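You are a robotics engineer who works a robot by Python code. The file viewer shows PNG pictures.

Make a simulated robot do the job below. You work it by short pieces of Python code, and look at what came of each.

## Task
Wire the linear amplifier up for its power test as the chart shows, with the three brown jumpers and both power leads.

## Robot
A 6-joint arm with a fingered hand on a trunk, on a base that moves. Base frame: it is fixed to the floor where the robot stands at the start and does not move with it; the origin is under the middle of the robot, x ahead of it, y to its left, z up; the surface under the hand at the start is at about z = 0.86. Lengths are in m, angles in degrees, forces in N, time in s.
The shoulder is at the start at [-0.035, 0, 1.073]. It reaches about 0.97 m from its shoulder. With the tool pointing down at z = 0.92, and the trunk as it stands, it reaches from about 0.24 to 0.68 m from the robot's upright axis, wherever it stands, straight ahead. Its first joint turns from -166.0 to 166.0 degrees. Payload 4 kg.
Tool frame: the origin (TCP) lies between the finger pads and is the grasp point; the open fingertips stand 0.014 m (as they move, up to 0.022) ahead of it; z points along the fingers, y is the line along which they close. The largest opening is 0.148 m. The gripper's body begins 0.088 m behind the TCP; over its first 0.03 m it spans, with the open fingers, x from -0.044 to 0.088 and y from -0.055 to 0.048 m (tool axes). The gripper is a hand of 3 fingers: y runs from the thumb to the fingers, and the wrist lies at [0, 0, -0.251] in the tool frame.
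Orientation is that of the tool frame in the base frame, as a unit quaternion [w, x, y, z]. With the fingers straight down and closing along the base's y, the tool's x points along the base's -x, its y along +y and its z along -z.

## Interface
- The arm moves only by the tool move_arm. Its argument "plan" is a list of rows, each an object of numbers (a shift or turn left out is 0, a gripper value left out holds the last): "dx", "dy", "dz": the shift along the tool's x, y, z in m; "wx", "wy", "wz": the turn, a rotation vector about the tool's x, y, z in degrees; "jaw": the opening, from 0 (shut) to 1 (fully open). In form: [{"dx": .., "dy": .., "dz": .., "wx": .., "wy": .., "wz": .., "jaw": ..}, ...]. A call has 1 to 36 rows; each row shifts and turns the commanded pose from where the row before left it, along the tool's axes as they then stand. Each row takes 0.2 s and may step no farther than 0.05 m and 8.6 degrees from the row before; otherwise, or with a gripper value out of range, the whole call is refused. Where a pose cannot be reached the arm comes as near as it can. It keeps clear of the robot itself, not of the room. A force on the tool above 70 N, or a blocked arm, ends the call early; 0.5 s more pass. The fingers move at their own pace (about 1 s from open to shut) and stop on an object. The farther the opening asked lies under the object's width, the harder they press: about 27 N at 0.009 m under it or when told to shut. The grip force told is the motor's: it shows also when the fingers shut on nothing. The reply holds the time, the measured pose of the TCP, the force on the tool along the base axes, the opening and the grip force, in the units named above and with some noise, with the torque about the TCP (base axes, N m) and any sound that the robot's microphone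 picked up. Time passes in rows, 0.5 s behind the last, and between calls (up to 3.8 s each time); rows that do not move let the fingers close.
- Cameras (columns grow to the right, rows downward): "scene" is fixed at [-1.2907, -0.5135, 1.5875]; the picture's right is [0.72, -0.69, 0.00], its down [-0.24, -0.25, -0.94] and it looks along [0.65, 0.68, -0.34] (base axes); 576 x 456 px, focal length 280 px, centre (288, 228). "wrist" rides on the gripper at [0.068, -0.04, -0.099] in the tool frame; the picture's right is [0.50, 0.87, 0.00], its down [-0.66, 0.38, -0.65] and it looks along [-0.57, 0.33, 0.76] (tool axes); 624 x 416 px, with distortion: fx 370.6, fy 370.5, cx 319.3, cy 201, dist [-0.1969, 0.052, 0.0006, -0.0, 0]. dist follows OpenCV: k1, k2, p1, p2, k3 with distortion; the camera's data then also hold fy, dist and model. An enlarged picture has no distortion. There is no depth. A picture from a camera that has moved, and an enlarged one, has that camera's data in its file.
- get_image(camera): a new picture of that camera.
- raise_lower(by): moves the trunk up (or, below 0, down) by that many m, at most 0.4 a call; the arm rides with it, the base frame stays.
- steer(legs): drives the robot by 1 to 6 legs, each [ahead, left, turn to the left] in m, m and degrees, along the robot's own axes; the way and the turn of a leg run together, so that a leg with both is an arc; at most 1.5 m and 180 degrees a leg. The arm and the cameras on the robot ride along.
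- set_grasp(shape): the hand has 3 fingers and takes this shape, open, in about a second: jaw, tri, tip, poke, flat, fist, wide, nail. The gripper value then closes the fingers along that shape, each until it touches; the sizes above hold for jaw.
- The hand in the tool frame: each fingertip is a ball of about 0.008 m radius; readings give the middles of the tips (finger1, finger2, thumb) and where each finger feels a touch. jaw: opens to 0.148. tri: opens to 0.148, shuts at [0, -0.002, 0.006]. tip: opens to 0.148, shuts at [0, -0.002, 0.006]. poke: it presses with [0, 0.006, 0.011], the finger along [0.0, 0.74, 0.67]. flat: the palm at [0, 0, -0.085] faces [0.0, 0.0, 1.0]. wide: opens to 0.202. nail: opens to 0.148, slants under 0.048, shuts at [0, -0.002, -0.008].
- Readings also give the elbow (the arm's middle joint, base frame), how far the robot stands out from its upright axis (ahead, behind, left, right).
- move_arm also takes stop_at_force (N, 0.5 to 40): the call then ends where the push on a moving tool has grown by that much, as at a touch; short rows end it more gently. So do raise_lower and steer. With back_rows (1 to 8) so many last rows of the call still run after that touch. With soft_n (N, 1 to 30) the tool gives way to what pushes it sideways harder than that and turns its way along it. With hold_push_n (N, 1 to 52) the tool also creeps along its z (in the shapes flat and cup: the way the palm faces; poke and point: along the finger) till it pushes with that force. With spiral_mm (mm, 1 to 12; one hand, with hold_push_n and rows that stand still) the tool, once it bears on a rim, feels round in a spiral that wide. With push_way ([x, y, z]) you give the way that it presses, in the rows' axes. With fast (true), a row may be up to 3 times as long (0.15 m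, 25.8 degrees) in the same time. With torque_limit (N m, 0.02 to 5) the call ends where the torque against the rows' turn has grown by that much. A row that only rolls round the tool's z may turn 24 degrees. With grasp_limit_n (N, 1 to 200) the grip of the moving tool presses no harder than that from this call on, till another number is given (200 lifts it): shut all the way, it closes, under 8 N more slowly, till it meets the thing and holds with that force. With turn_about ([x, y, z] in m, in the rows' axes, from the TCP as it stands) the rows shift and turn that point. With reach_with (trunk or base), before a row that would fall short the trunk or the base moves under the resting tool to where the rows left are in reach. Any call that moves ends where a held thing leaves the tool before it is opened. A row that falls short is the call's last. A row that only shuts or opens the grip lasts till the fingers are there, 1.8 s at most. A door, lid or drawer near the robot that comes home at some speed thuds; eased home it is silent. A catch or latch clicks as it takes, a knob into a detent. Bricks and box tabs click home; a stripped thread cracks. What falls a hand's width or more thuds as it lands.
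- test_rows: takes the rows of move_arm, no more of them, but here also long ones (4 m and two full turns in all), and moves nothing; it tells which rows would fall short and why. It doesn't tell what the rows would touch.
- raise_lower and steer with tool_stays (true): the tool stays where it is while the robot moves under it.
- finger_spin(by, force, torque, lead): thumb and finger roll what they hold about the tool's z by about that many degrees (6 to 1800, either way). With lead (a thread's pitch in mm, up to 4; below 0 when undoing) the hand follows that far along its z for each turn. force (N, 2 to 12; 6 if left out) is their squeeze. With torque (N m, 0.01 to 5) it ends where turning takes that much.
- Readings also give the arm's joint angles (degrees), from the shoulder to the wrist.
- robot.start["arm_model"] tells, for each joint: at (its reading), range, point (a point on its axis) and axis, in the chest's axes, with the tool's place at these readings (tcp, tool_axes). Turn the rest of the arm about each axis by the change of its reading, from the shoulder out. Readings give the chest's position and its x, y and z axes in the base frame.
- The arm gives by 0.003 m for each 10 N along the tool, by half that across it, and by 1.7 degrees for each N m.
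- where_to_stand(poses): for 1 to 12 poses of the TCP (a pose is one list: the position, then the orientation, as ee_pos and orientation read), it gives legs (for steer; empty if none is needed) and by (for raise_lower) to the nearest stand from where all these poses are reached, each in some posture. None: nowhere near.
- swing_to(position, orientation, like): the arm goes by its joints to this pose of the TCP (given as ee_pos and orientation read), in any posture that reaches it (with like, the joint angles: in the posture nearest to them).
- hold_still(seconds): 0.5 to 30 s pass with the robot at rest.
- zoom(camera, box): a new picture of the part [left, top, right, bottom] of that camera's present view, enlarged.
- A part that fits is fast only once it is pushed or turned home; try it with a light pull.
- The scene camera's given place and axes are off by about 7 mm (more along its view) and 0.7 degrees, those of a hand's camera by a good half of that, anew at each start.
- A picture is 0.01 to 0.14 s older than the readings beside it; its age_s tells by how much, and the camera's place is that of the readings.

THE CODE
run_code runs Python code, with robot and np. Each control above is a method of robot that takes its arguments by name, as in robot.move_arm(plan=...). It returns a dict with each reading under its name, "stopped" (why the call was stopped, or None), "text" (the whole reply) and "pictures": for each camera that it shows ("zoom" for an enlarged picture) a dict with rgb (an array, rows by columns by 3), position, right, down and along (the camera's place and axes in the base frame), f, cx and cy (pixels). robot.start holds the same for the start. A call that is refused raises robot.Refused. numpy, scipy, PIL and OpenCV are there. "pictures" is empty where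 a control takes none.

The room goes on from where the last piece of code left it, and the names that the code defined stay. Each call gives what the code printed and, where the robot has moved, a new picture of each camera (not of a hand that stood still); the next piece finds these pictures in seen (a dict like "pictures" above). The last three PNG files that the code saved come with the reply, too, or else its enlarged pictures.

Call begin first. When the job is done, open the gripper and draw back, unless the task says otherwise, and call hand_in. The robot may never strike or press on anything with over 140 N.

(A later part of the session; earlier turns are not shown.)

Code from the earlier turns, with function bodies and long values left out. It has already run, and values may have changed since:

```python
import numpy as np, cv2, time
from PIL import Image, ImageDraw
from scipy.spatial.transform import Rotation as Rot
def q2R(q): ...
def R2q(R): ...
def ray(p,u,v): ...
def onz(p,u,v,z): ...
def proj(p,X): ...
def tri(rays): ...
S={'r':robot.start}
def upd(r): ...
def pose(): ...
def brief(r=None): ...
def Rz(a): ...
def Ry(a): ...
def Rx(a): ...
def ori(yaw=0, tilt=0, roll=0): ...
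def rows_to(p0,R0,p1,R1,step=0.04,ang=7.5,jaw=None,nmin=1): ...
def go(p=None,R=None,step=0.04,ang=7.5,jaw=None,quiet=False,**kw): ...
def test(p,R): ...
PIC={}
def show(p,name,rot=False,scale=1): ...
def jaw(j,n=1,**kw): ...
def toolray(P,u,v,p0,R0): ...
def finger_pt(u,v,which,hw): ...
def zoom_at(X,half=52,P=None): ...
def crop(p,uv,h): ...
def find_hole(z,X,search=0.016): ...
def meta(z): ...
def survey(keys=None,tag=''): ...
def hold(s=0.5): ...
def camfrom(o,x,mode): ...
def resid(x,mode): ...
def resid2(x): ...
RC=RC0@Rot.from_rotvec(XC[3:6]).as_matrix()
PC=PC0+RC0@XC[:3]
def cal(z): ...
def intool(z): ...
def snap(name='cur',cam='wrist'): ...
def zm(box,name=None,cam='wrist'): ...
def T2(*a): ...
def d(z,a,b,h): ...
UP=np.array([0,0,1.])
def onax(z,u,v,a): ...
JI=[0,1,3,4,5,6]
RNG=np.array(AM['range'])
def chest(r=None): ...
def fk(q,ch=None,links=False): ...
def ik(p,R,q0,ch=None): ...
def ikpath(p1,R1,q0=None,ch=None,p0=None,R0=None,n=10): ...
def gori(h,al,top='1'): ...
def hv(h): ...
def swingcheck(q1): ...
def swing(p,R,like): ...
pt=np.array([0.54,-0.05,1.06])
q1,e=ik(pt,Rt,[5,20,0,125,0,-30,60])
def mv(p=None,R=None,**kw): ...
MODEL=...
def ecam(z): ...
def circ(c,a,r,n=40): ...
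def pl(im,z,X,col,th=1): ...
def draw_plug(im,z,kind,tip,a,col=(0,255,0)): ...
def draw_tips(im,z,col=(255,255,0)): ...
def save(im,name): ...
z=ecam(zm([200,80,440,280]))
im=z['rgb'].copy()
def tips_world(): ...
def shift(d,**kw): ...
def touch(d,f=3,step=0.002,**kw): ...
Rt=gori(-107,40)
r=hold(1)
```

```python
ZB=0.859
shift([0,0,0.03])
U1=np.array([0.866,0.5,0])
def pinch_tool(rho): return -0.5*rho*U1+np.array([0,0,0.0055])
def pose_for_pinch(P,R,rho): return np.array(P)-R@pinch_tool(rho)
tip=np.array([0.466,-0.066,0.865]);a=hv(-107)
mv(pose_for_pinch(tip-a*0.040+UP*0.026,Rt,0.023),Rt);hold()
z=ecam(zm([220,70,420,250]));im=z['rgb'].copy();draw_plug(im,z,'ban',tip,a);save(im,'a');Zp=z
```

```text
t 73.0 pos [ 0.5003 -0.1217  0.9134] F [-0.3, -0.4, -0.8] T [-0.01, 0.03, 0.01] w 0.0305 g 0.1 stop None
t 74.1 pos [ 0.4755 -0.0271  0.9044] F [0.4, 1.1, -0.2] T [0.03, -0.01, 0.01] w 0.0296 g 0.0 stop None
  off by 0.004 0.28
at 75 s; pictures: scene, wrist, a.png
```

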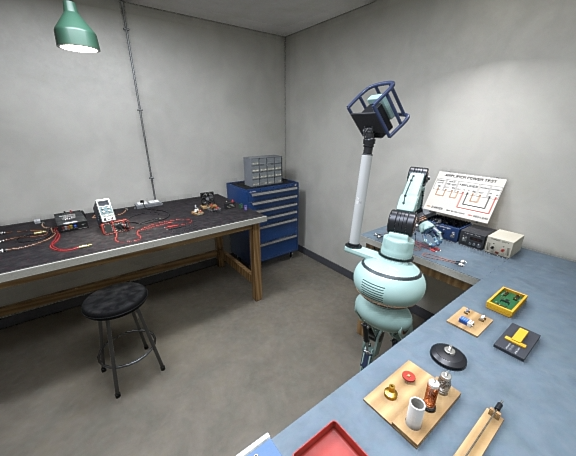

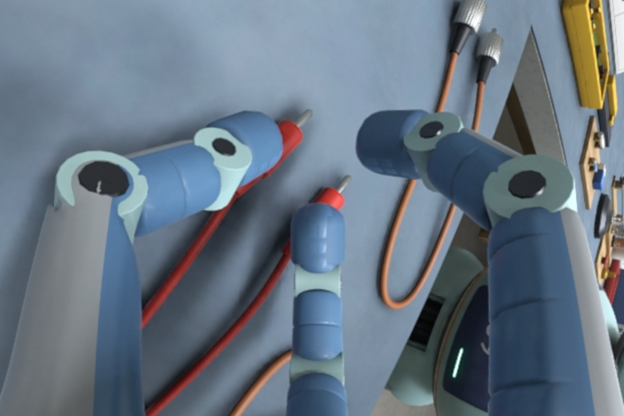

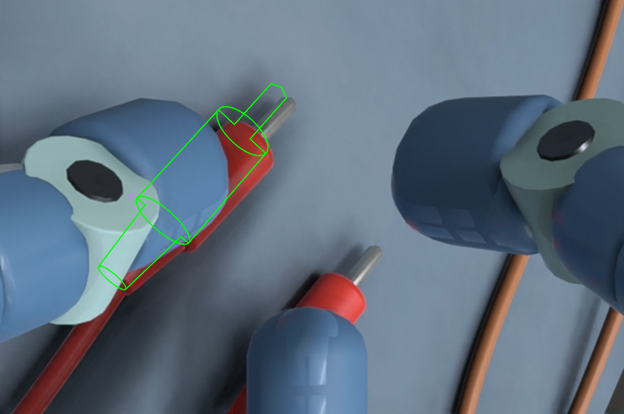

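```python
def goto(p=None,R=None,tol=0.0012,**kw):
    p0,R0=pose();p=p0 if p is None else np.array(p,float);R=R0 if R is None else R
    r=mv(p,R,quiet=True,**kw)
    if r['stopped']: return r
    hold()
    for i in range(2):
        pe,Re=pose()
        if np.linalg.norm(pe-p)<tol and np.degrees(Rot.from_matrix(Re.T@R).magnitude())<0.6: break
        r=go(p,R,quiet=True)
        if r['stopped']: return r
        hold()
    brief();return r
def view_pose(X,R,uv=(322,135),dist=0.16):
    o,d=ray(intool(PIC['cur']),*uv);return np.array(X)-R@(o+d*dist)
tip=onz(Zp,293,99,0.865);print(tip,onz(Zp,378,247,0.865))
vp=view_pose(tip-a*0.025,Rt);print(vp)
goto(vp,Rt)
z=ecam(zm([230,60,410,200]));im=z['rgb'].copy();draw_plug(im,z,'ban',tip,a);save(im,'a');Zq=z
```

```text
[ 0.4623 -0.0657  0.865 ] [ 0.4246 -0.0519  0.865 ]
[ 0.4871 -0.014   0.8952]
t 77.6 pos [ 0.4877 -0.0152  0.8952] F [-0.2, 0.2, 1.0] T [-0.01, -0.01, -0.01] w 0.0296 g 0.0 stop None
at 78 s; pictures: scene, wrist, a.png
```

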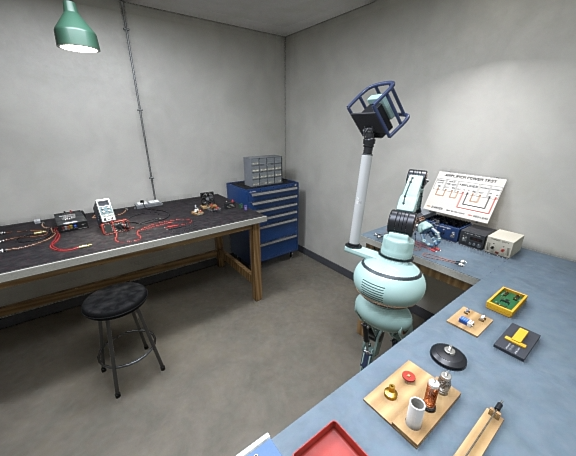

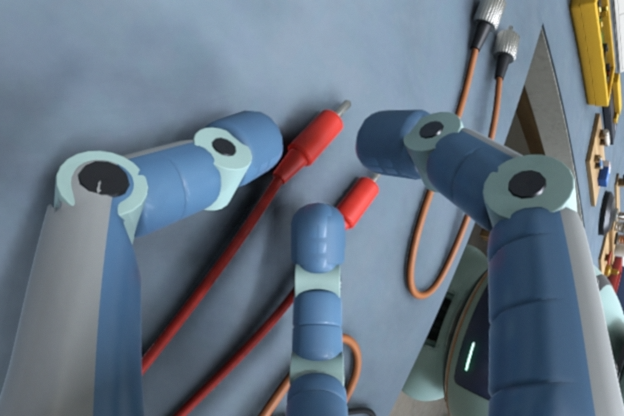

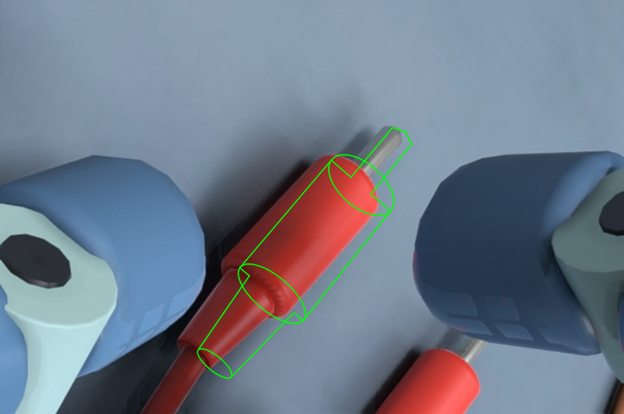

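```python
tip=onz(Zq,398,130,0.8645);end=onz(Zq,195,352,0.8665);print(tip,end,np.linalg.norm(tip-end))
h=np.degrees(np.arctan2(*(tip-end)[[1,0]]));print(h)
def J(w): return float(np.clip(w/0.148,0,1))
Rt=gori(h,40);P=tip-hv(h)*0.030;P[2]=ZB+0.010
goto(pose_for_pinch(P+UP*0.018,Rt,0.018),Rt)
jaw(J(0.024))
r=touch([0,0,-0.024],3);hold();brief();print(tips_world(),S['r'].get('touch'))
z=ecam(zm([230,70,410,230]));im=z['rgb'].copy();draw_plug(im,z,'ban',tip,hv(h));save(im,'a')
```

```text
[ 0.4633 -0.0653  0.8645] [ 0.482  -0.0165  0.8665] 0.05232620701121559
-110.92010308624633
t 78.8 pos [ 0.4731 -0.0386  0.8984] F [-0.4, -0.2, -0.2] T [0.01, 0.0, -0.03] w 0.0296 g 0.0 stop None
t 82.5 pos [ 0.4746 -0.0409  0.8796] F [-0.1, -1.0, 0.8] T [-0.02, -0.02, 0.0] w 0.0228 g 0.0 stop stopped in row 11: the force on the tool changed by as much as was asked; the commanded pose now lies on the row's line, as far along as the tool got
  off by 0.0059 0.28
t 83.0 pos [ 0.4746 -0.041   0.8796] F [-0.5, -0.5, 1.2] T [0.01, 0.0, -0.03] w 0.0245 g 0.1 stop None
[[ 0.4696 -0.0577  0.8923]
 [ 0.4591 -0.0336  0.8681]
 [ 0.4926 -0.0454  0.8683]] [None, None, [-0.0048, -0.0213, 0.0145]]
at 83 s; pictures: scene, wrist, a.png
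```

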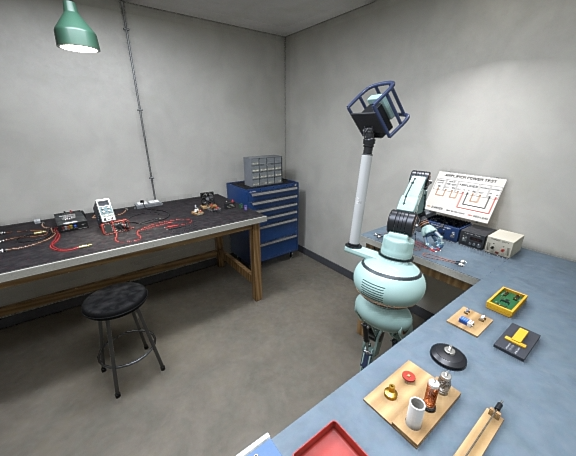

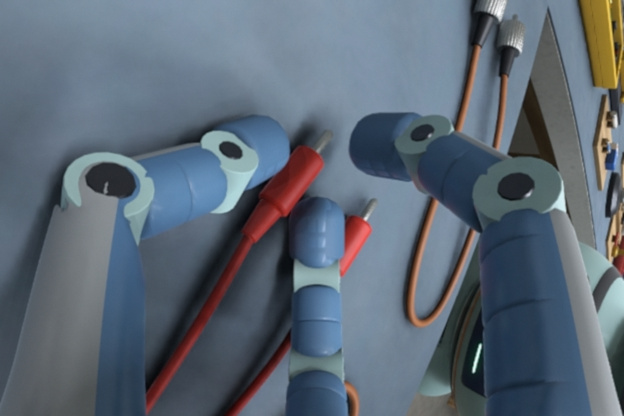

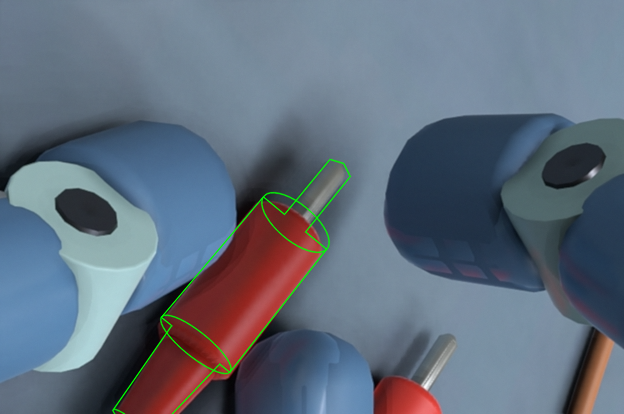

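```python
def wrow(d,j=None):
    v=pose()[1].T@np.array(d,float);r=dict(dx=float(v[0]),dy=float(v[1]),dz=float(v[2]))
    if j is not None: r['jaw']=float(j)
    return r
def state():
    r=S['r'];brief();print('  tips',r['fingertips'],'touch',r.get('touch'),'mean',r.get('mean force'),[l for l in r['text'].split('\n') if 'sound' in l or 'heard' in l])
upd(robot.move_arm(plan=[wrow([0,0,-0.001],J(0.019)),wrow([0,0,-0.001],J(0.015)),dict(jaw=J(0.015)),dict(jaw=J(0.015))]));state()
upd(robot.move_arm(plan=[dict(jaw=J(0.009))]*3));state()
print(tips_world())
z=ecam(zm([230,70,410,230]));im=z['rgb'].copy();draw_plug(im,z,'ban',tip,hv(h));save(im,'a')
```

```text
t 84.3 pos [ 0.4724 -0.0397  0.8786] F [-0.3, 0.5, 2.4] T [0.02, 0.04, 0.0] w 0.0145 g 6.2 stop None
  tips [[0.0059, 0.002, 0.002], [-0.0055, 0.0078, 0.0033], [-0.0005, -0.0121, 0.0037]] touch [None, [-0.0047, 0.0019, 0.0067], [-0.0026, -0.0077, 0.0066]] mean [-0.26, 0.3, 2.1] []
t 85.4 pos [ 0.4727 -0.0396  0.8787] F [-0.4, 0.7, 2.9] T [-0.01, -0.02, 0.0] w 0.0112 g 9.5 stop None
  tips [[0.0055, 0.001, 0.0019], [-0.0055, 0.0078, 0.0033], [0.0002, -0.0106, 0.0041]] touch [None, None, [-0.0013, -0.0059, 0.0056]] mean [-0.3, 0.4, 2.32] []
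[[ 0.4727 -0.0448  0.8815]
 [ 0.4631 -0.038   0.876 ]
 [ 0.4814 -0.0428  0.8721]]
at 85 s; pictures: scene, wrist, a.png
```

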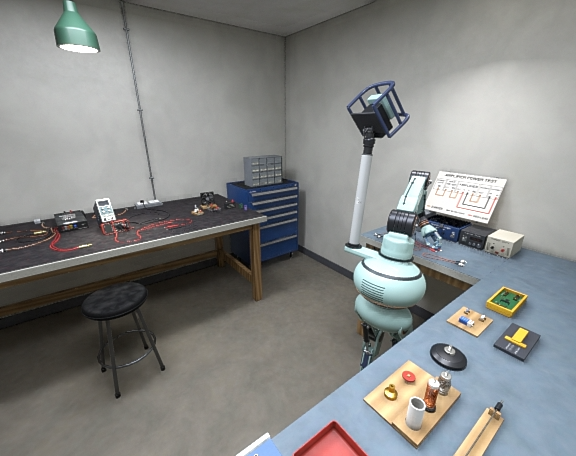

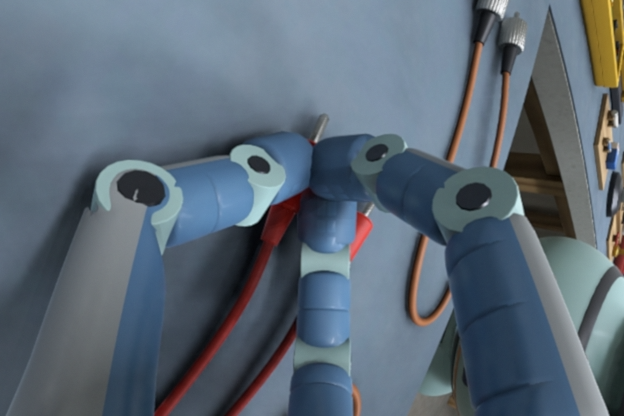

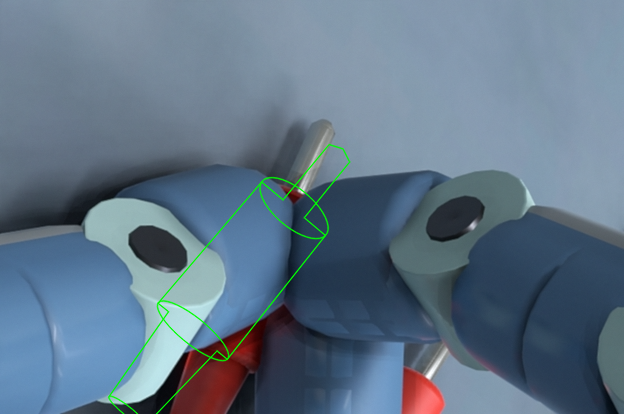

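```python
jaw(J(0.03));shift([0,0,0.06])
def rz():
    t=np.array(S['r']['fingertips']);return np.round(np.hypot(t[:,0],t[:,1])*1000,1),np.round(t[:,2]*1000,1)
for sh in ['jaw','tri','tip','nail']:
    upd(robot.set_grasp(shape=sh));jaw(J(0.04))
    for w in [0.032,0.028,0.024,0.020,0.016,0.012,0.008]:
        jaw(J(w));a1=rz();hold(1);print(sh,w,S['r']['width'],S['r']['grip_force'],*a1,'|',*rz())
```

```text
t 87.6 pos [ 0.4737 -0.0412  0.9404] F [-0.9, -0.8, -0.6] T [0.0, 0.02, -0.03] w 0.0295 g 0.0 stop None
jaw 0.032 0.0319 0.1 [22.6 22.9 23.5] [6.5 6.  6. ] | [22.6 23.  24.2] [6.5 5.4 6.3]
jaw 0.028 0.0272 0.0 [17.9 20.2 20.7] [4.8 5.4 5.4] | [22.1 21.8 21.5] [5.9 6.  5.8]
jaw 0.024 0.0232 0.1 [17.8 18.6 17.4] [4.7 4.3 6.1] | [19.5 20.3 18.5] [6.6 6.8 5.4]
jaw 0.02 0.0203 0.0 [15.7 15.5 15.7] [4.5 5.1 4.9] | [16.7 16.7 17.6] [4.9 5.8 6. ]
jaw 0.016 0.0162 0.1 [11.5 11.8 12.9] [4.3 5.3 4.6] | [16.4 16.5 16.3] [6.  5.6 5.9]
jaw 0.012 0.0125 0.0 [11.3 11.5 12.1] [4.  5.5 5.6] | [13.7 12.6 13.8] [4.9 4.6 5.5]
jaw 0.008 0.0087 0.1 [5.9 6.9 7.9] [2.8 2.8 3.4] | [11.8 12.3 12.3] [5.4 5.8 5.2]
tri 0.032 0.0315 0.1 [22.4 21.9 23. ] [6.9 5.  5.8] | [23.5 23.  24.2] [6.2 6.4 6. ]
tri 0.028 0.0278 0.1 [13.9 15.7 16.5] [3.  3.7 4.4] | [22.1 21.3 22.1] [6.  5.7 6.5]
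tri 0.024 0.0245 0.1 [17.8 17.4 18.3] [5.1 4.1 6.4] | [19.6 20.4 20.7] [6.  6.1 5.4]
tri 0.02 0.0199 0.0 [15.7 15.8 16.8] [4.7 4.7 5.3] | [18.6 17.3 18.1] [6.  5.9 5.9]
tri 0.016 0.0151 0.0 [ 8.8  8.6 10.2] [1.7 1.7 3.2] | [15.8 17.3 16.2] [6.2 6.  5.8]
tri 0.012 0.012 0.0 [8.2 7.4 9.7] [2.1 2.8 3.3] | [13.9 14.4 14.3] [5.4 6.5 5.3]
tri 0.008 0.0082 0.1 [11.3 10.4  9.1] [3.4 5.3 4.6] | [12.2 11.7 12. ] [5.  6.  5.8]
tip 0.032 0.0325 0.0 [23.4 23.  22.9] [6.  5.9 6.1] | [23.4 24.4 22.9] [6.  5.2 6.1]
tip 0.028 0.0286 0.0 [19.9 20.  22.3] [4.5 5.  5.6] | [22.4 22.6 22.1] [5.6 6.8 5.4]
tip 0.024 0.0248 0.1 [16.  16.6 17.4] [4.2 4.2 4.2] | [20.  20.1 20. ] [6.2 6.1 5.8]
tip 0.02 0.02 0.1 [13.4 15.5 16.1] [3.9 4.3 4.7] | [17.2 18.  17.8] [5.8 5.8 6. ]
tip 0.016 0.016 0.0 [12.6 14.4 15. ] [4.6 3.7 5.4] | [15.3 16.2 16.4] [6.  6.4 5.6]
tip 0.012 0.0119 0.1 [11.9 12.7 11.2] [4.8 4.3 5.4] | [13.8 13.8 14.7] [4.5 5.5 6.7]
tip 0.008 0.0083 0.0 [11.  11.3 11.1] [5.  5.1 5.9] | [11.4 11.4 11.5] [5.3 6.6 6. ]
nail 0.032 0.0315 0.1 [23.4 23.4 23.9] [-8.9 -8.5 -8.4] | [23.9 24.2 23.9] [-7.4 -7.9 -8.4]
nail 0.028 0.0277 0.0 [20.1 19.9 20.2] [-8.7 -9.2 -7.9] | [21.  21.9 22.3] [-7.9 -7.9 -8.2]
nail 0.024 0.0235 0.0 [18.6 17.7 19.5] [-9.  -9.5 -9. ] | [19.2 19.9 20.6] [-8.3 -7.9 -7.6]
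nail 0.02 0.0195 0.0 [15.8 16.5 17.5] [-8.4 -8.8 -8.1] | [18.6 17.4 18.2] [-8.5 -8.1 -8.5]
nail 0.016 0.0161 0.1 [14.9 14.8 16. ] [-9.  -9.9 -8.4] | [15.2 16.6 15.8] [-8.2 -9.6 -7.6]
nail 0.012 0.0113 0.0 [11.9 12.3 12.8] [-9.4 -8.7 -8.4] | [13.7 14.7 14. ] [-7.9 -9.5 -7. ]
nail 0.008 0.0079 0.1 [10.5 11.  11.8] [-8.5 -8.9 -8.5] | [11.7 11.7 12.2] [-8.8 -9.1 -7.9]
at 152 s; pictures: scene, wrist
```

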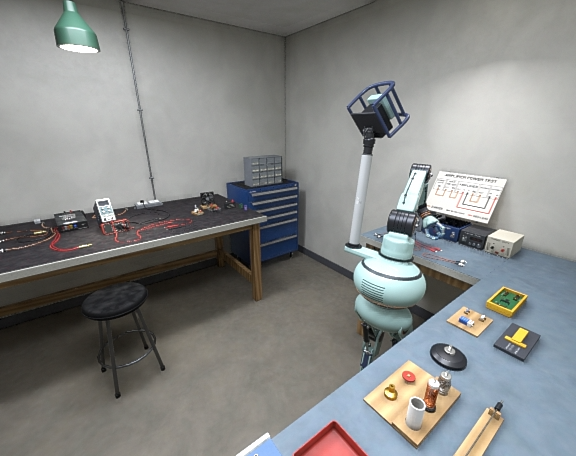

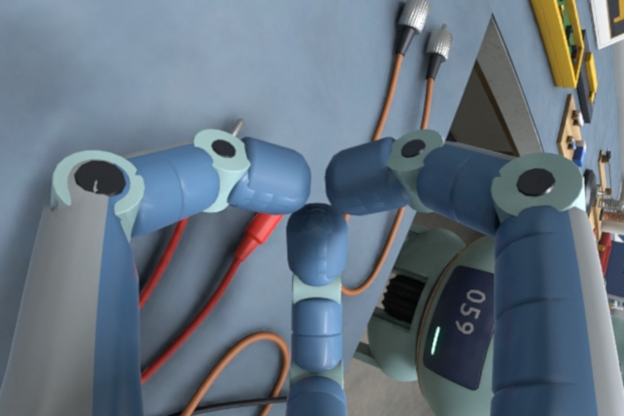

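```python
upd(robot.set_grasp(shape='jaw'));jaw(J(0.04))
mv([0.54,-0.05,1.06],gori(-7,40))
pt=np.array([0.46,-0.05,1.05]);Rt=ori(-100,0)
q1,e=ik(pt,Rt,[5,20,0,100,0,60,0]);print(q1,e);swingcheck(q1)
swing(pt,Rt,q1)
Rt=ori(-115,0)
vp=view_pose([0.472,-0.042,0.865],Rt,uv=(320,110),dist=0.17);print(vp)
goto(vp,Rt)
Zq=ecam(zm([215,30,425,180],'a'))
```

```text
t 158.7 pos [ 0.5418 -0.0494  1.0588] F [-0.1, -0.7, -0.3] T [0.01, 0.02, -0.02] w 0.04 g 0.2 stop None
[  6.2987  16.7126   0.     104.2444   0.8422  52.9599   3.2325] 1.5286324917052433e-05
   [ 0.5419 -0.0479  1.0587] wrist [ 0.3509 -0.0233  1.2192] ax 0.544
   [ 0.5381 -0.0443  1.0441] wrist [ 0.3716 -0.0273  1.2307] ax 0.539
   [ 0.5295 -0.0422  1.0342] wrist [ 0.3913 -0.0316  1.2431] ax 0.531
   [ 0.5167 -0.0418  1.0295] wrist [ 0.4101 -0.036   1.2564] ax 0.518
   [ 0.5004 -0.043   1.0305] wrist [ 0.4279 -0.0406  1.2704] ax 0.502
   [ 0.4812 -0.0459  1.0372] wrist [ 0.4445 -0.0453  1.2852] ax 0.483
   [ 0.46 -0.05  1.05] wrist [ 0.46   -0.05    1.3007] ax 0.463
t 160.7 pos [ 0.4597 -0.0507  1.0502] F [-0.3, 0.2, -0.8] T [0.01, -0.03, 0.0] w 0.04 g 0.1 stop None
[6.3, 16.7, 0.0, 104.2, 1.0, 53.0, 3.0]
[ 0.4707 -0.0379  0.9228]
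t 164.6 pos [ 0.47   -0.0375  0.9224] F [0.2, -0.4, 0.4] T [-0.01, 0.01, -0.06] w 0.04 g 0.0 stop None
at 165 s; pictures: scene, wrist, a.png
```

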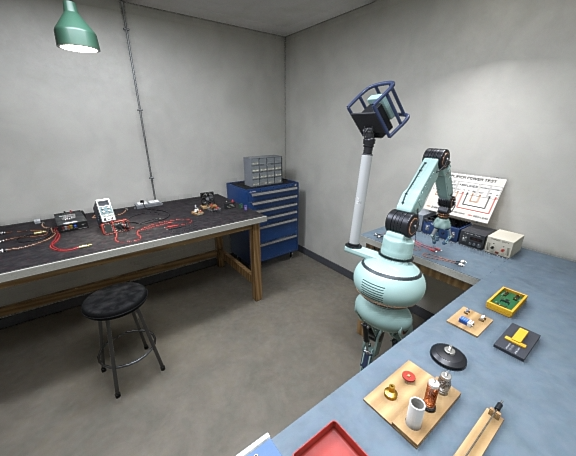

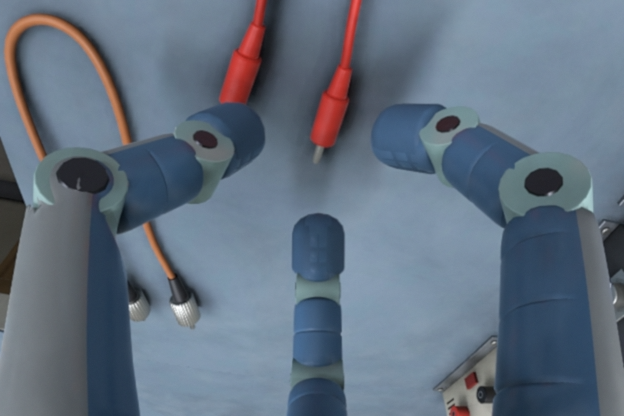

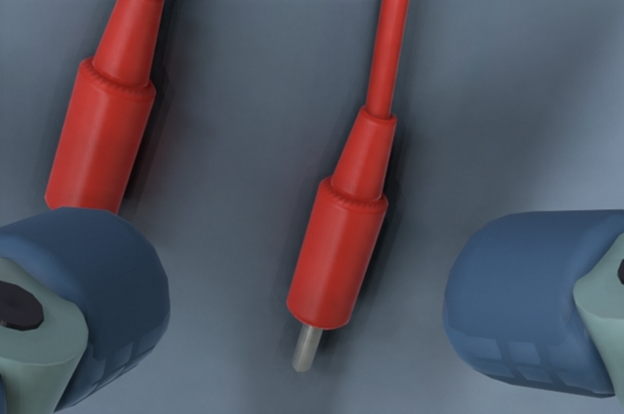

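```python
def plug_from(z,uvt,uve,zt,ze):
    tip=onz(z,*uvt,zt);end=onz(z,*uve,ze);h=np.degrees(np.arctan2(*(tip-end)[[1,0]]))
    print('tip',tip,'end',end,'len',round(np.linalg.norm(tip-end),4),'head',round(h,1));return tip,h
tip,h=plug_from(Zq,(301,371),(379,117),0.865,0.866)
Rt=ori(h,0)
def grasp_pose(tip,h,s,yoff,z):
    R=ori(h,0);p=tip-hv(h)*s-R[:,1]*yoff;p[2]=z;return p,R
p,Rt=grasp_pose(tip,h,0.027,-0.005,0.90)
jaw(J(0.030));goto(p,Rt)
r=touch([0,0,-0.035],3);hold();state();print(tips_world())
z=ecam(zm([200,70,440,280]));im=z['rgb'].copy();draw_plug(im,z,'ban',tip,hv(h));save(im,'a')
```

```text
tip [ 0.4724 -0.071   0.865 ] end [ 0.4805 -0.0203  0.866 ] len 0.0513 head -99.0
t 168.0 pos [ 0.481  -0.0453  0.8995] F [-0.1, 0.1, 0.4] T [-0.01, 0.02, 0.0] w 0.0297 g 0.0 stop None
t 171.6 pos [ 0.4823 -0.0484  0.8756] F [0.6, -0.4, 1.0] T [-0.02, -0.01, -0.02] w 0.0298 g 0.0 stop stopped in row 15: the force on the tool changed by as much as was asked; the commanded pose now lies on the row's line, as far along as the tool got
  off by 0.0116 0.0
t 172.1 pos [ 0.4823 -0.0484  0.8756] F [-0.8, 0.2, 0.8] T [-0.02, -0.02, 0.04] w 0.0298 g 0.1 stop None
  tips [[0.02, 0.0121, 0.0056], [-0.0194, 0.0108, 0.0064], [0.0, -0.0227, 0.0059]] touch [None, [-0.0173, 0.0121, 0.0154], None] mean [-0.04, -0.24, 0.77] []
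[[ 0.4973 -0.0305  0.8699]
 [ 0.49   -0.0692  0.8693]
 [ 0.4599 -0.045   0.8697]]
at 172 s; pictures: scene, wrist, a.png
```

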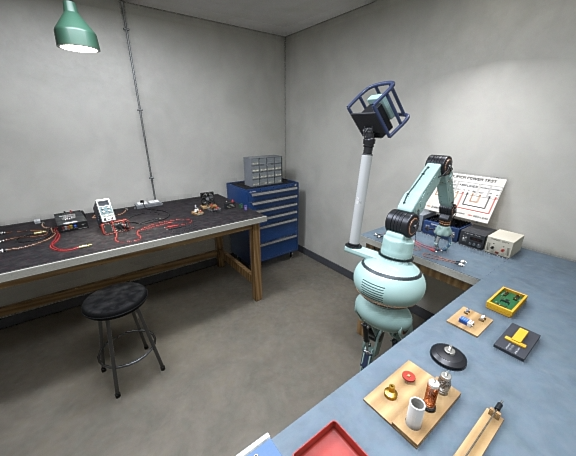

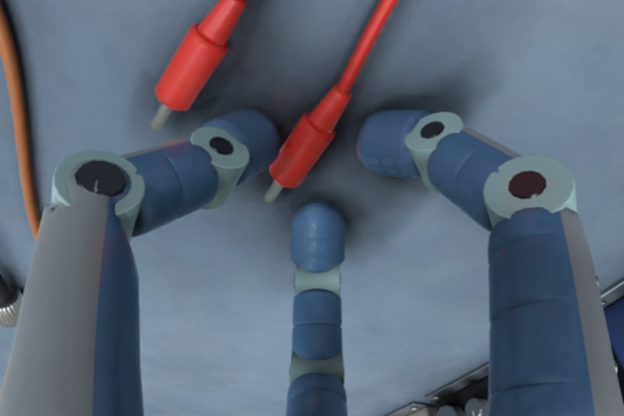

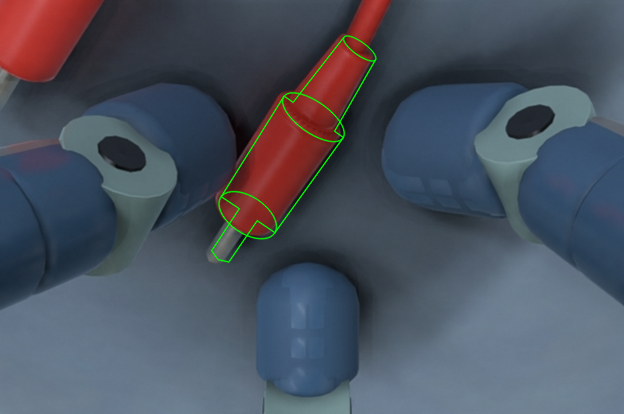

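```python
shift([0,0,0.002],quiet=True);p[2]=pose()[0][2];goto(p,Rt)
touch([0,0,-0.005],2,step=0.001)
upd(robot.move_arm(plan=[dict(jaw=0)]*6,grasp_limit_n=6,hold_push_n=3));state();hold(1);state()
z=ecam(zm([200,70,440,280]));im=z['rgb'].copy();draw_plug(im,z,'ban',tip,hv(h));save(im,'a')
```

```text
t 174.8 pos [ 0.4821 -0.0442  0.8767] F [0.8, -0.7, 0.1] T [0.01, -0.01, -0.01] w 0.0299 g 0.1 stop None
t 176.3 pos [ 0.4821 -0.0448  0.8755] F [-0.1, -0.4, 0.6] T [-0.02, 0.01, -0.04] w 0.03 g 0.0 stop stopped in row 5: the force on the tool changed by as much as was asked; the commanded pose now lies on the row's line, as far along as the tool got
  off by 0.0038 0.0
t 178.0 pos [ 0.4822 -0.0443  0.8757] F [0.0, 0.3, 2.5] T [0.04, 0.02, 0.0] w 0.0133 g 6.3 stop None
  tips [[0.0079, 0.0077, 0.0035], [-0.007, 0.0067, 0.0037], [0.0004, -0.015, 0.006]] touch [[0.0064, 0.0023, 0.0057], [-0.0058, 0.0024, 0.0068], [-0.0001, -0.0095, 0.0075]] mean [-0.59, -0.28, 3.18] []
t 179.0 pos [ 0.4822 -0.0443  0.8757] F [-0.4, -0.7, 2.7] T [0.0, -0.01, -0.01] w 0.0133 g 5.4 stop None
  tips [[0.0079, 0.0077, 0.0035], [-0.007, 0.0067, 0.0037], [0.0004, -0.015, 0.006]] touch [[0.0067, 0.0022, 0.0058], [-0.0067, 0.0014, 0.0061], [-0.0005, -0.0093, 0.0069]] mean [-0.29, -0.09, 2.78] []
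at 179 s; pictures: scene, wrist, a.png
```

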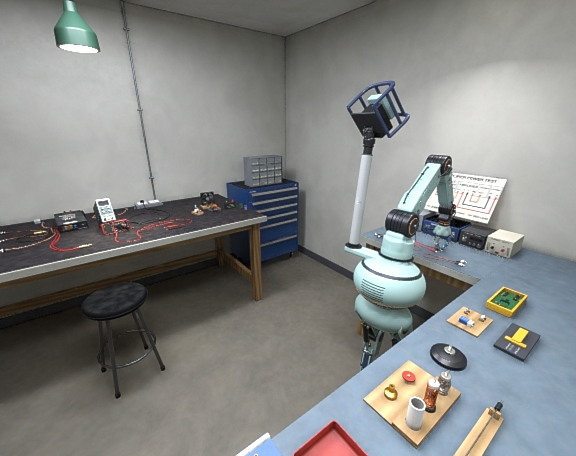

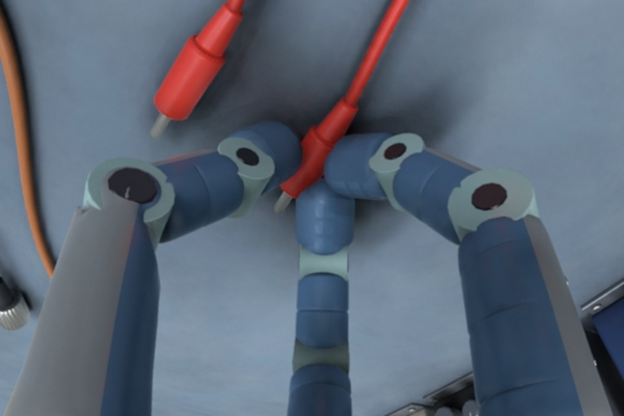

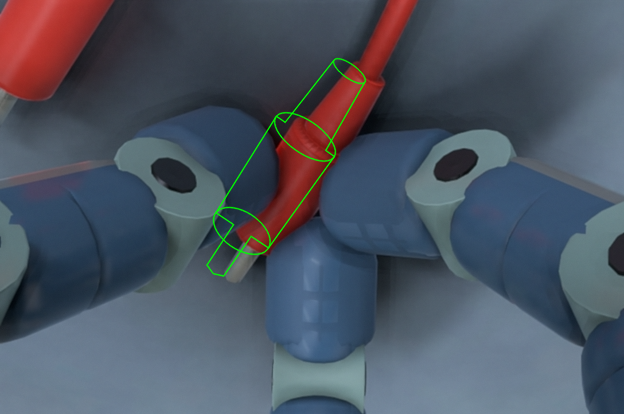

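```python
shift([0,0,0.02],step=0.004);state()
z=ecam(zm([230,90,410,240],'a'))
```

```text
t 180.6 pos [ 0.4841 -0.0458  0.8939] F [-0.4, -0.5, -0.9] T [0.03, -0.03, 0.01] w 0.0134 g 6.5 stop None
  off by 0.003 0.11
t 180.6 pos [ 0.4841 -0.0458  0.8939] F [-0.4, -0.5, -0.9] T [0.03, -0.03, 0.01] w 0.0134 g 6.5 stop None
  tips [[0.0079, 0.0077, 0.0035], [-0.007, 0.0067, 0.0037], [0.0004, -0.015, 0.006]] touch [[0.0057, 0.0019, 0.0073], [-0.0061, 0.0017, 0.0072], [0.0004, -0.0086, 0.0075]] mean None []
at 181 s; pictures: scene, wrist, a.png
```

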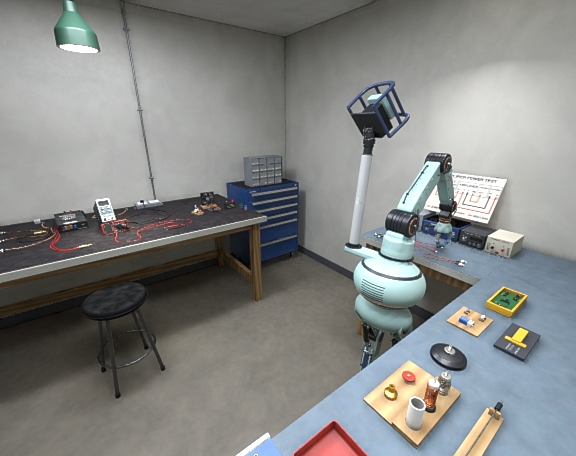

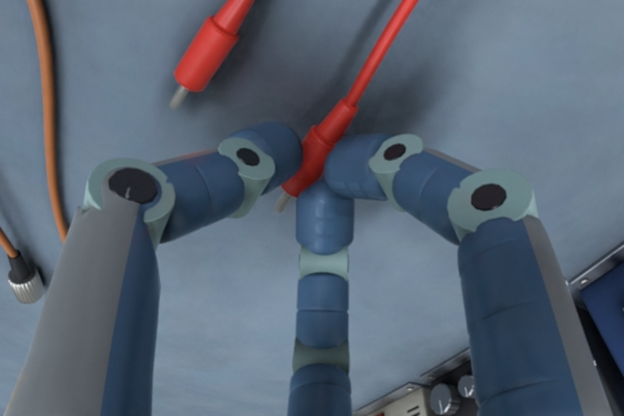

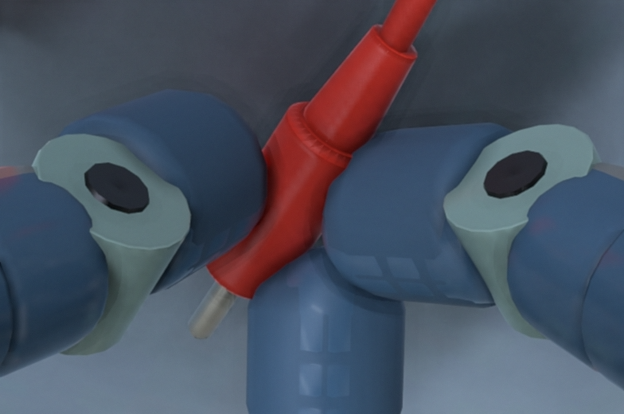

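```python
G=np.array([0,-0.003,0.010])
def at(Pw,R,g=None): return np.array(Pw)-R@(G if g is None else g)
def gpt(): p0,R0=pose();return p0+R0@G
Z0=intool(z)
Rt=ori(h,38);Pw=gpt();Pw[2]=ZB+0.032
goto(at(Pw,Rt),Rt);state()
ims=[zm([230,90,410,240])['rgb']]
r=touch([0,0,-0.018],3,step=0.001);hold();state();print(gpt(),tips_world())
ims.append(zm([230,90,410,240])['rgb'])
save(np.hstack(ims),'a')
```

```text
t 184.6 pos [ 0.4846 -0.0401  0.897 ] F [0.1, -0.6, -0.2] T [0.01, 0.04, -0.04] w 0.013 g 5.6 stop None
t 184.6 pos [ 0.4846 -0.0401  0.897 ] F [0.1, -0.6, -0.2] T [0.01, 0.04, -0.04] w 0.013 g 5.6 stop None
  tips [[0.0072, 0.0067, 0.0035], [-0.0074, 0.0069, 0.004], [0.0004, -0.015, 0.006]] touch [[0.0057, 0.0025, 0.0066], [-0.0047, 0.0019, 0.0066], [-0.0007, -0.0089, 0.0069]] mean [0.02, -0.39, 0.26] []
t 188.3 pos [ 0.4851 -0.0378  0.8842] F [0.9, -0.2, 0.4] T [0.02, -0.03, -0.01] w 0.013 g 5.4 stop stopped in row 16: the force on the tool changed by as much as was asked; the commanded pose now lies on the row's line, as far along as the tool got
  off by 0.0057 0.0
t 188.8 pos [ 0.4851 -0.0379  0.8843] F [0.6, -1.2, 0.9] T [-0.01, 0.01, -0.02] w 0.013 g 5.8 stop None
  tips [[0.0064, 0.0066, 0.003], [-0.0074, 0.0069, 0.004], [0.0003, -0.0135, 0.0067]] touch [[0.0047, 0.0024, 0.0063], [-0.0035, 0.0039, 0.0079], [-0.0001, -0.0089, 0.0084]] mean [-0.26, -1.82, 0.95] []
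[ 0.4812 -0.0435  0.8764] [[ 0.4921 -0.0358  0.878 ]
 [ 0.4906 -0.0472  0.8857]
 [ 0.4712 -0.0396  0.8788]]
at 189 s; pictures: scene, wrist, a.png
```

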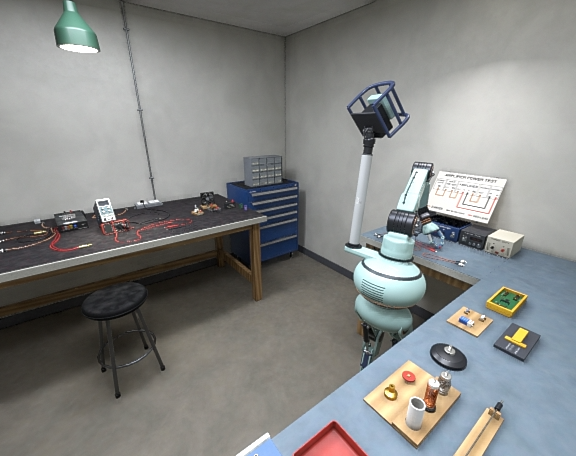

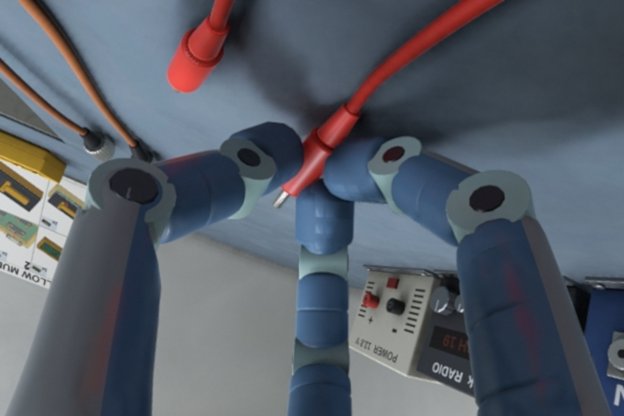

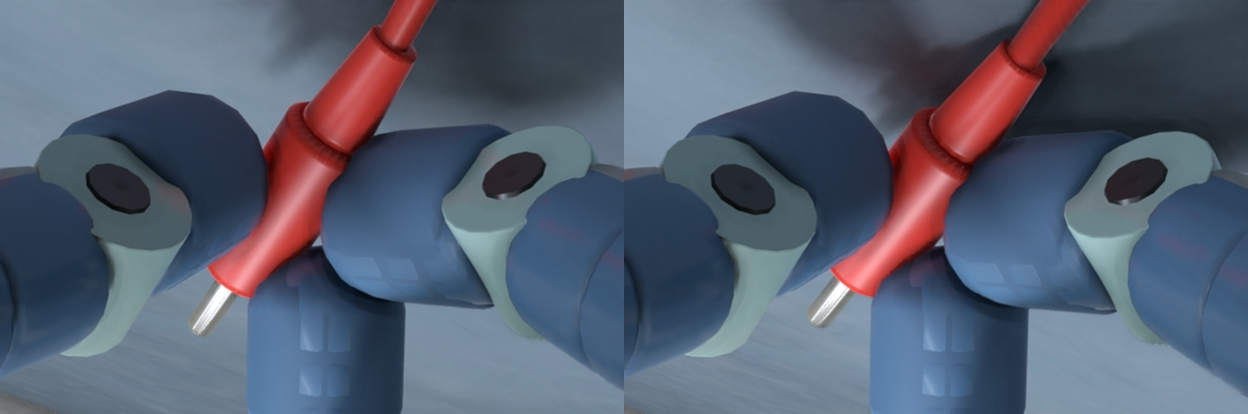

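```python
ims=[]
for i in range(2):
    r=touch(hv(h)*0.004+[0,0,-0.0035],6,step=0.001);hold();state();print(gpt(),tips_world()[:,2])
    ims.append(zm([230,90,410,240])['rgb'])
save(np.hstack(ims),'a')
```

```text
t 190.3 pos [ 0.4849 -0.041   0.8819] F [0.3, 0.2, 0.6] T [0.03, 0.01, 0.02] w 0.0129 g 6.3 stop None
t 190.8 pos [ 0.485  -0.0412  0.8821] F [0.0, -0.4, 1.2] T [0.01, 0.01, 0.02] w 0.0107 g 2.6 stop None
  tips [[0.0083, 0.0057, 0.0034], [-0.0074, 0.0047, 0.0024], [-0.0001, -0.0097, 0.0042]] touch [[0.005, 0.0014, 0.0097], None, [0.0041, -0.008, 0.0098]] mean [0.16, 0.5, 0.83] []
[ 0.4811 -0.0468  0.8742] [0.8743 0.8848 0.8788]
t 192.9 pos [ 0.4847 -0.0447  0.8809] F [-0.6, 0.4, 2.1] T [0.02, 0.04, 0.0] w 0.0118 g 6.1 stop stopped in row 6: the force on the tool changed by as much as was asked; the commanded pose now lies on the row's line, as far along as the tool got
t 193.4 pos [ 0.4847 -0.0447  0.8809] F [-0.4, 0.6, 3.2] T [0.0, -0.01, 0.01] w 0.0118 g 5.7 stop None
  tips [[0.0068, 0.0066, 0.0033], [-0.0062, 0.0024, 0.0034], [-0.0001, -0.0097, 0.0042]] touch [[0.0063, 0.002, 0.009], None, [0.003, -0.0078, 0.0092]] mean [-0.12, 0.35, 2.86] []
[ 0.4808 -0.0503  0.873 ] [0.8741 0.882  0.8776]
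at 193 s; pictures: scene, wrist, a.png
```

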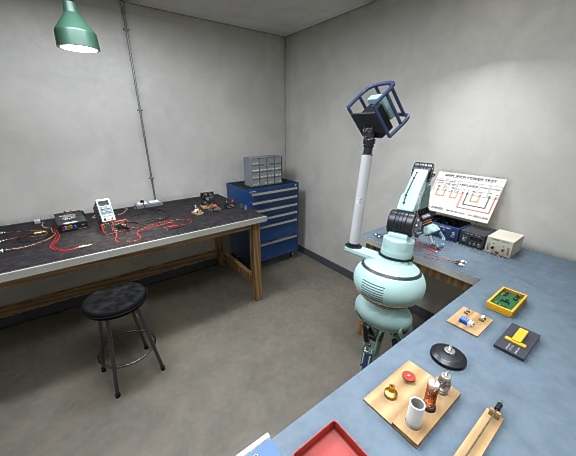

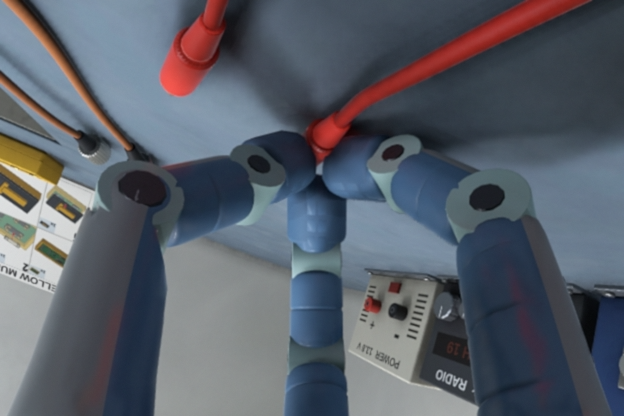

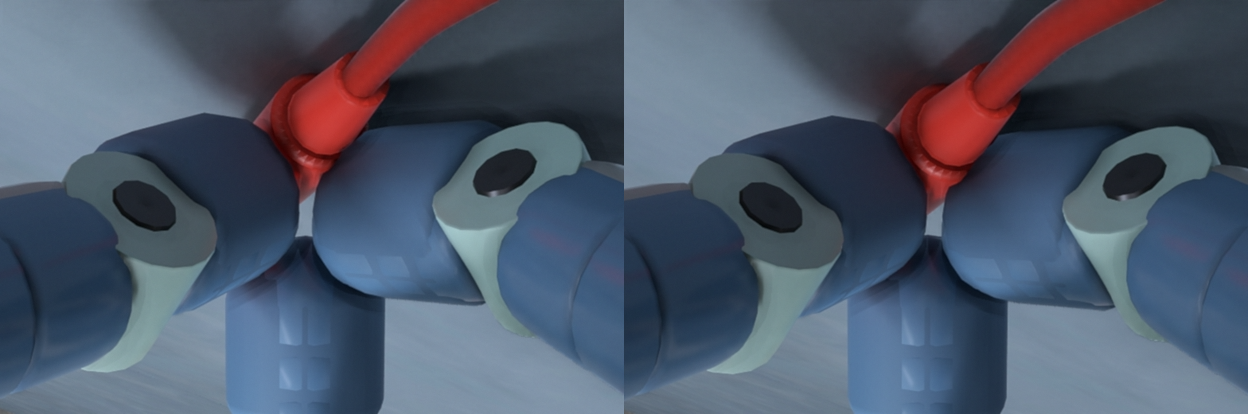

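```python
jaw(J(0.03),grasp_limit_n=200);shift([0,0,0.04],quiet=True)
Rt=ori(-100,0)
vp=view_pose([0.480,-0.050,0.865],Rt,uv=(320,110),dist=0.17)
goto(vp,Rt);upd(robot.set_grasp(shape='nail'));jaw(J(0.036));hold(1)
Zq=ecam(zm([215,30,425,180],'a'))
```

```text
t 200.0 pos [ 0.4784 -0.047   0.9227] F [0.6, 0.6, 0.4] T [-0.05, -0.01, 0.01] w 0.0298 g 0.1 stop None
at 204 s; pictures: scene, wrist, a.png
```

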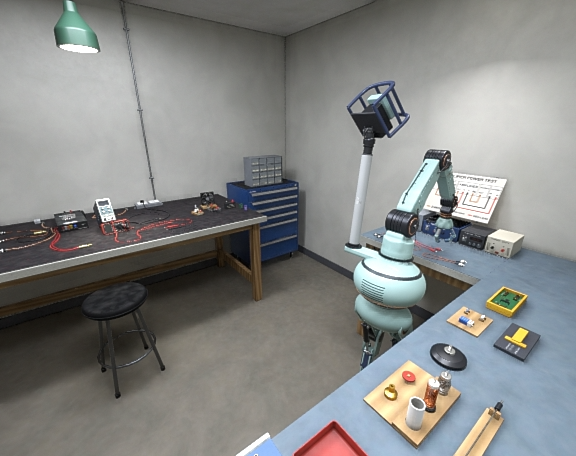

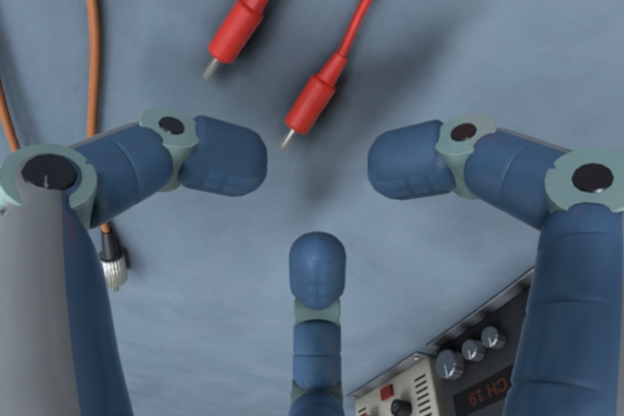

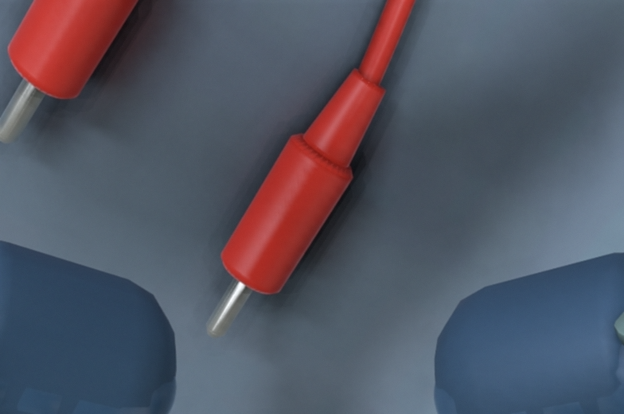

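```python
tip,h=plug_from(Zq,(213,335),(371,80),0.865,0.866)
def descend(p,R,zc,f=2.5):
    # go to just above the expected touch height, correct there, then feel down
    q=np.array(p,float);q[2]=zc+0.004;goto(q,R,step=0.01,stop_at_force=8)
    return touch([0,0,-0.012],f,step=0.001)
p,Rt=grasp_pose(tip,h,0.026,-0.004,0.89)
jaw(J(0.027));goto(p,Rt)
descend(p,Rt,0.864);hold();state();print(tips_world()[:,2])
z=ecam(zm([230,110,410,260]));im=z['rgb'].copy();draw_plug(im,z,'ban',tip,hv(h));ims=[im]
upd(robot.move_arm(plan=[dict(jaw=0)]*6,grasp_limit_n=6,hold_push_n=3));hold(1);state()
ims.append(zm([230,110,410,260])['rgb']);save(np.hstack(ims),'a')
```

```text
tip [ 0.4707 -0.0771  0.865 ] end [ 0.4802 -0.0231  0.866 ] len 0.0549 head -99.9
t 208.8 pos [ 0.478  -0.0527  0.8919] F [-0.2, -0.1, 0.6] T [-0.03, -0.05, 0.02] w 0.0258 g 0.0 stop None
t 212.9 pos [ 0.4777 -0.0522  0.8679] F [0.0, -0.6, -0.3] T [0.0, -0.01, -0.02] w 0.0258 g 0.0 stop None
t 215.9 pos [ 0.4785 -0.0515  0.8601] F [-0.1, -0.4, 0.3] T [-0.01, 0.0, 0.0] w 0.0259 g 0.1 stop stopped in row 12: the force on the tool changed by as much as was asked; the commanded pose now lies on the row's line, as far along as the tool got
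  off by 0.0043 0.0
t 216.4 pos [ 0.4785 -0.0515  0.8601] F [0.3, -0.6, 1.1] T [-0.02, 0.01, 0.01] w 0.0264 g 0.1 stop None
  tips [[0.018, 0.0098, -0.0069], [-0.0185, 0.0116, -0.0076], [-0.0002, -0.0221, -0.0084]] touch None mean [0.1, 0.24, 0.66] []
[0.867  0.8677 0.8685]
t 219.3 pos [ 0.4783 -0.052   0.8583] F [0.1, -0.4, 2.3] T [0.03, 0.02, -0.03] w 0.014 g 6.5 stop None
  tips [[0.0109, 0.0073, -0.0094], [-0.0103, 0.006, -0.0092], [-0.0004, -0.0152, -0.0087]] touch [[0.0102, 0.0016, -0.0081], [-0.0061, 0.0021, -0.0095], [0.0005, -0.0121, -0.0074]] mean [-0.04, 0.37, 2.58] []
at 219 s; pictures: scene, wrist, a.png
```

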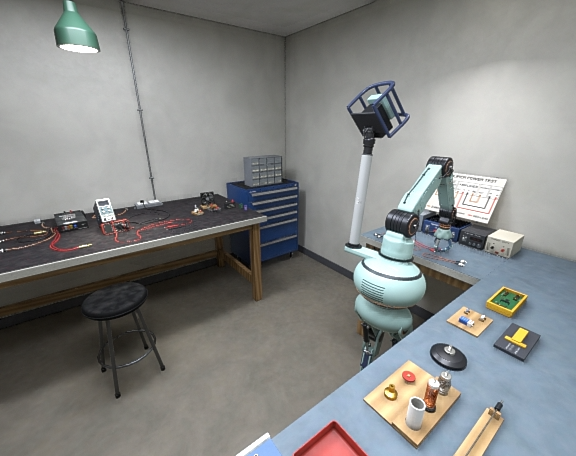

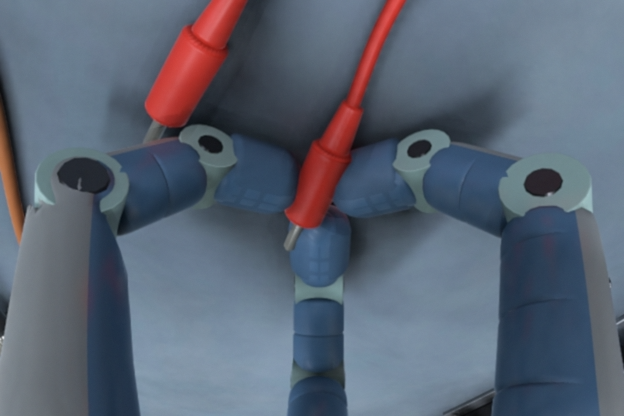

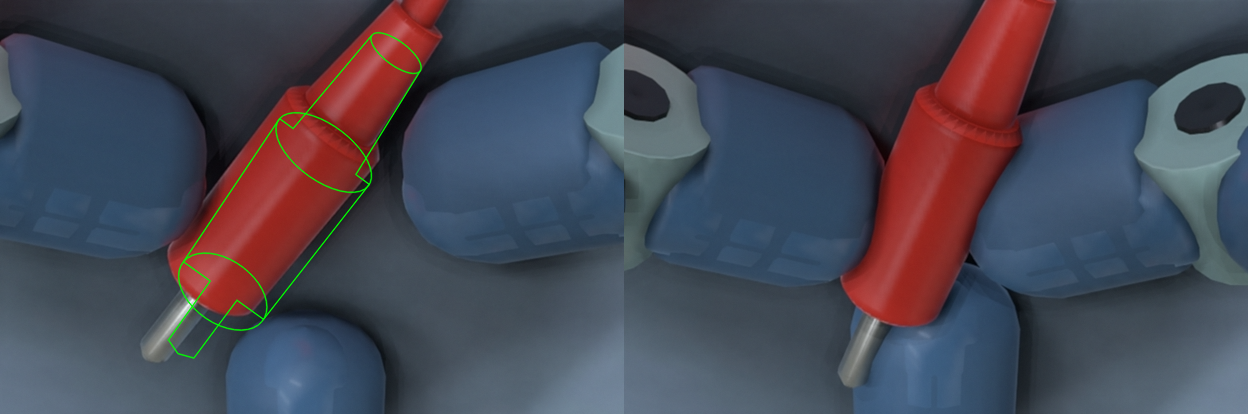

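```python
shift([0,0,0.03],step=0.005);hold();state()
def szoom(X,name=None,half=48):
    u,v=proj(robot.start['pictures']['scene'],X)[0];return zm([u-half,v-half*0.79,u+half,v+half*0.79],name,cam='scene')
sz=szoom(pose()[0]+[0,0,0.02]);save(cv2.resize(sz['rgb'][128:378,138:438],None,fx=3,fy=3,interpolation=cv2.INTER_CUBIC),'a')
z=zm([230,90,410,270],'b')
```

```text
t 221.2 pos [ 0.4796 -0.0521  0.8872] F [0.3, -0.1, -0.1] T [-0.01, -0.01, 0.0] w 0.0134 g 5.9 stop None
t 221.7 pos [ 0.4797 -0.0521  0.887 ] F [-0.1, -0.1, -0.5] T [-0.01, 0.0, 0.01] w 0.0134 g 6.1 stop None
  tips [[0.011, 0.0063, -0.0097], [-0.0103, 0.006, -0.0092], [-0.0004, -0.0152, -0.0087]] touch [[0.0106, 0.001, -0.0091], [-0.0068, 0.0013, -0.0106], [0.0009, -0.0098, -0.0087]] mean [0.3, 0.32, 0.03] []
at 222 s; pictures: scene, wrist, a.png, b.png
```

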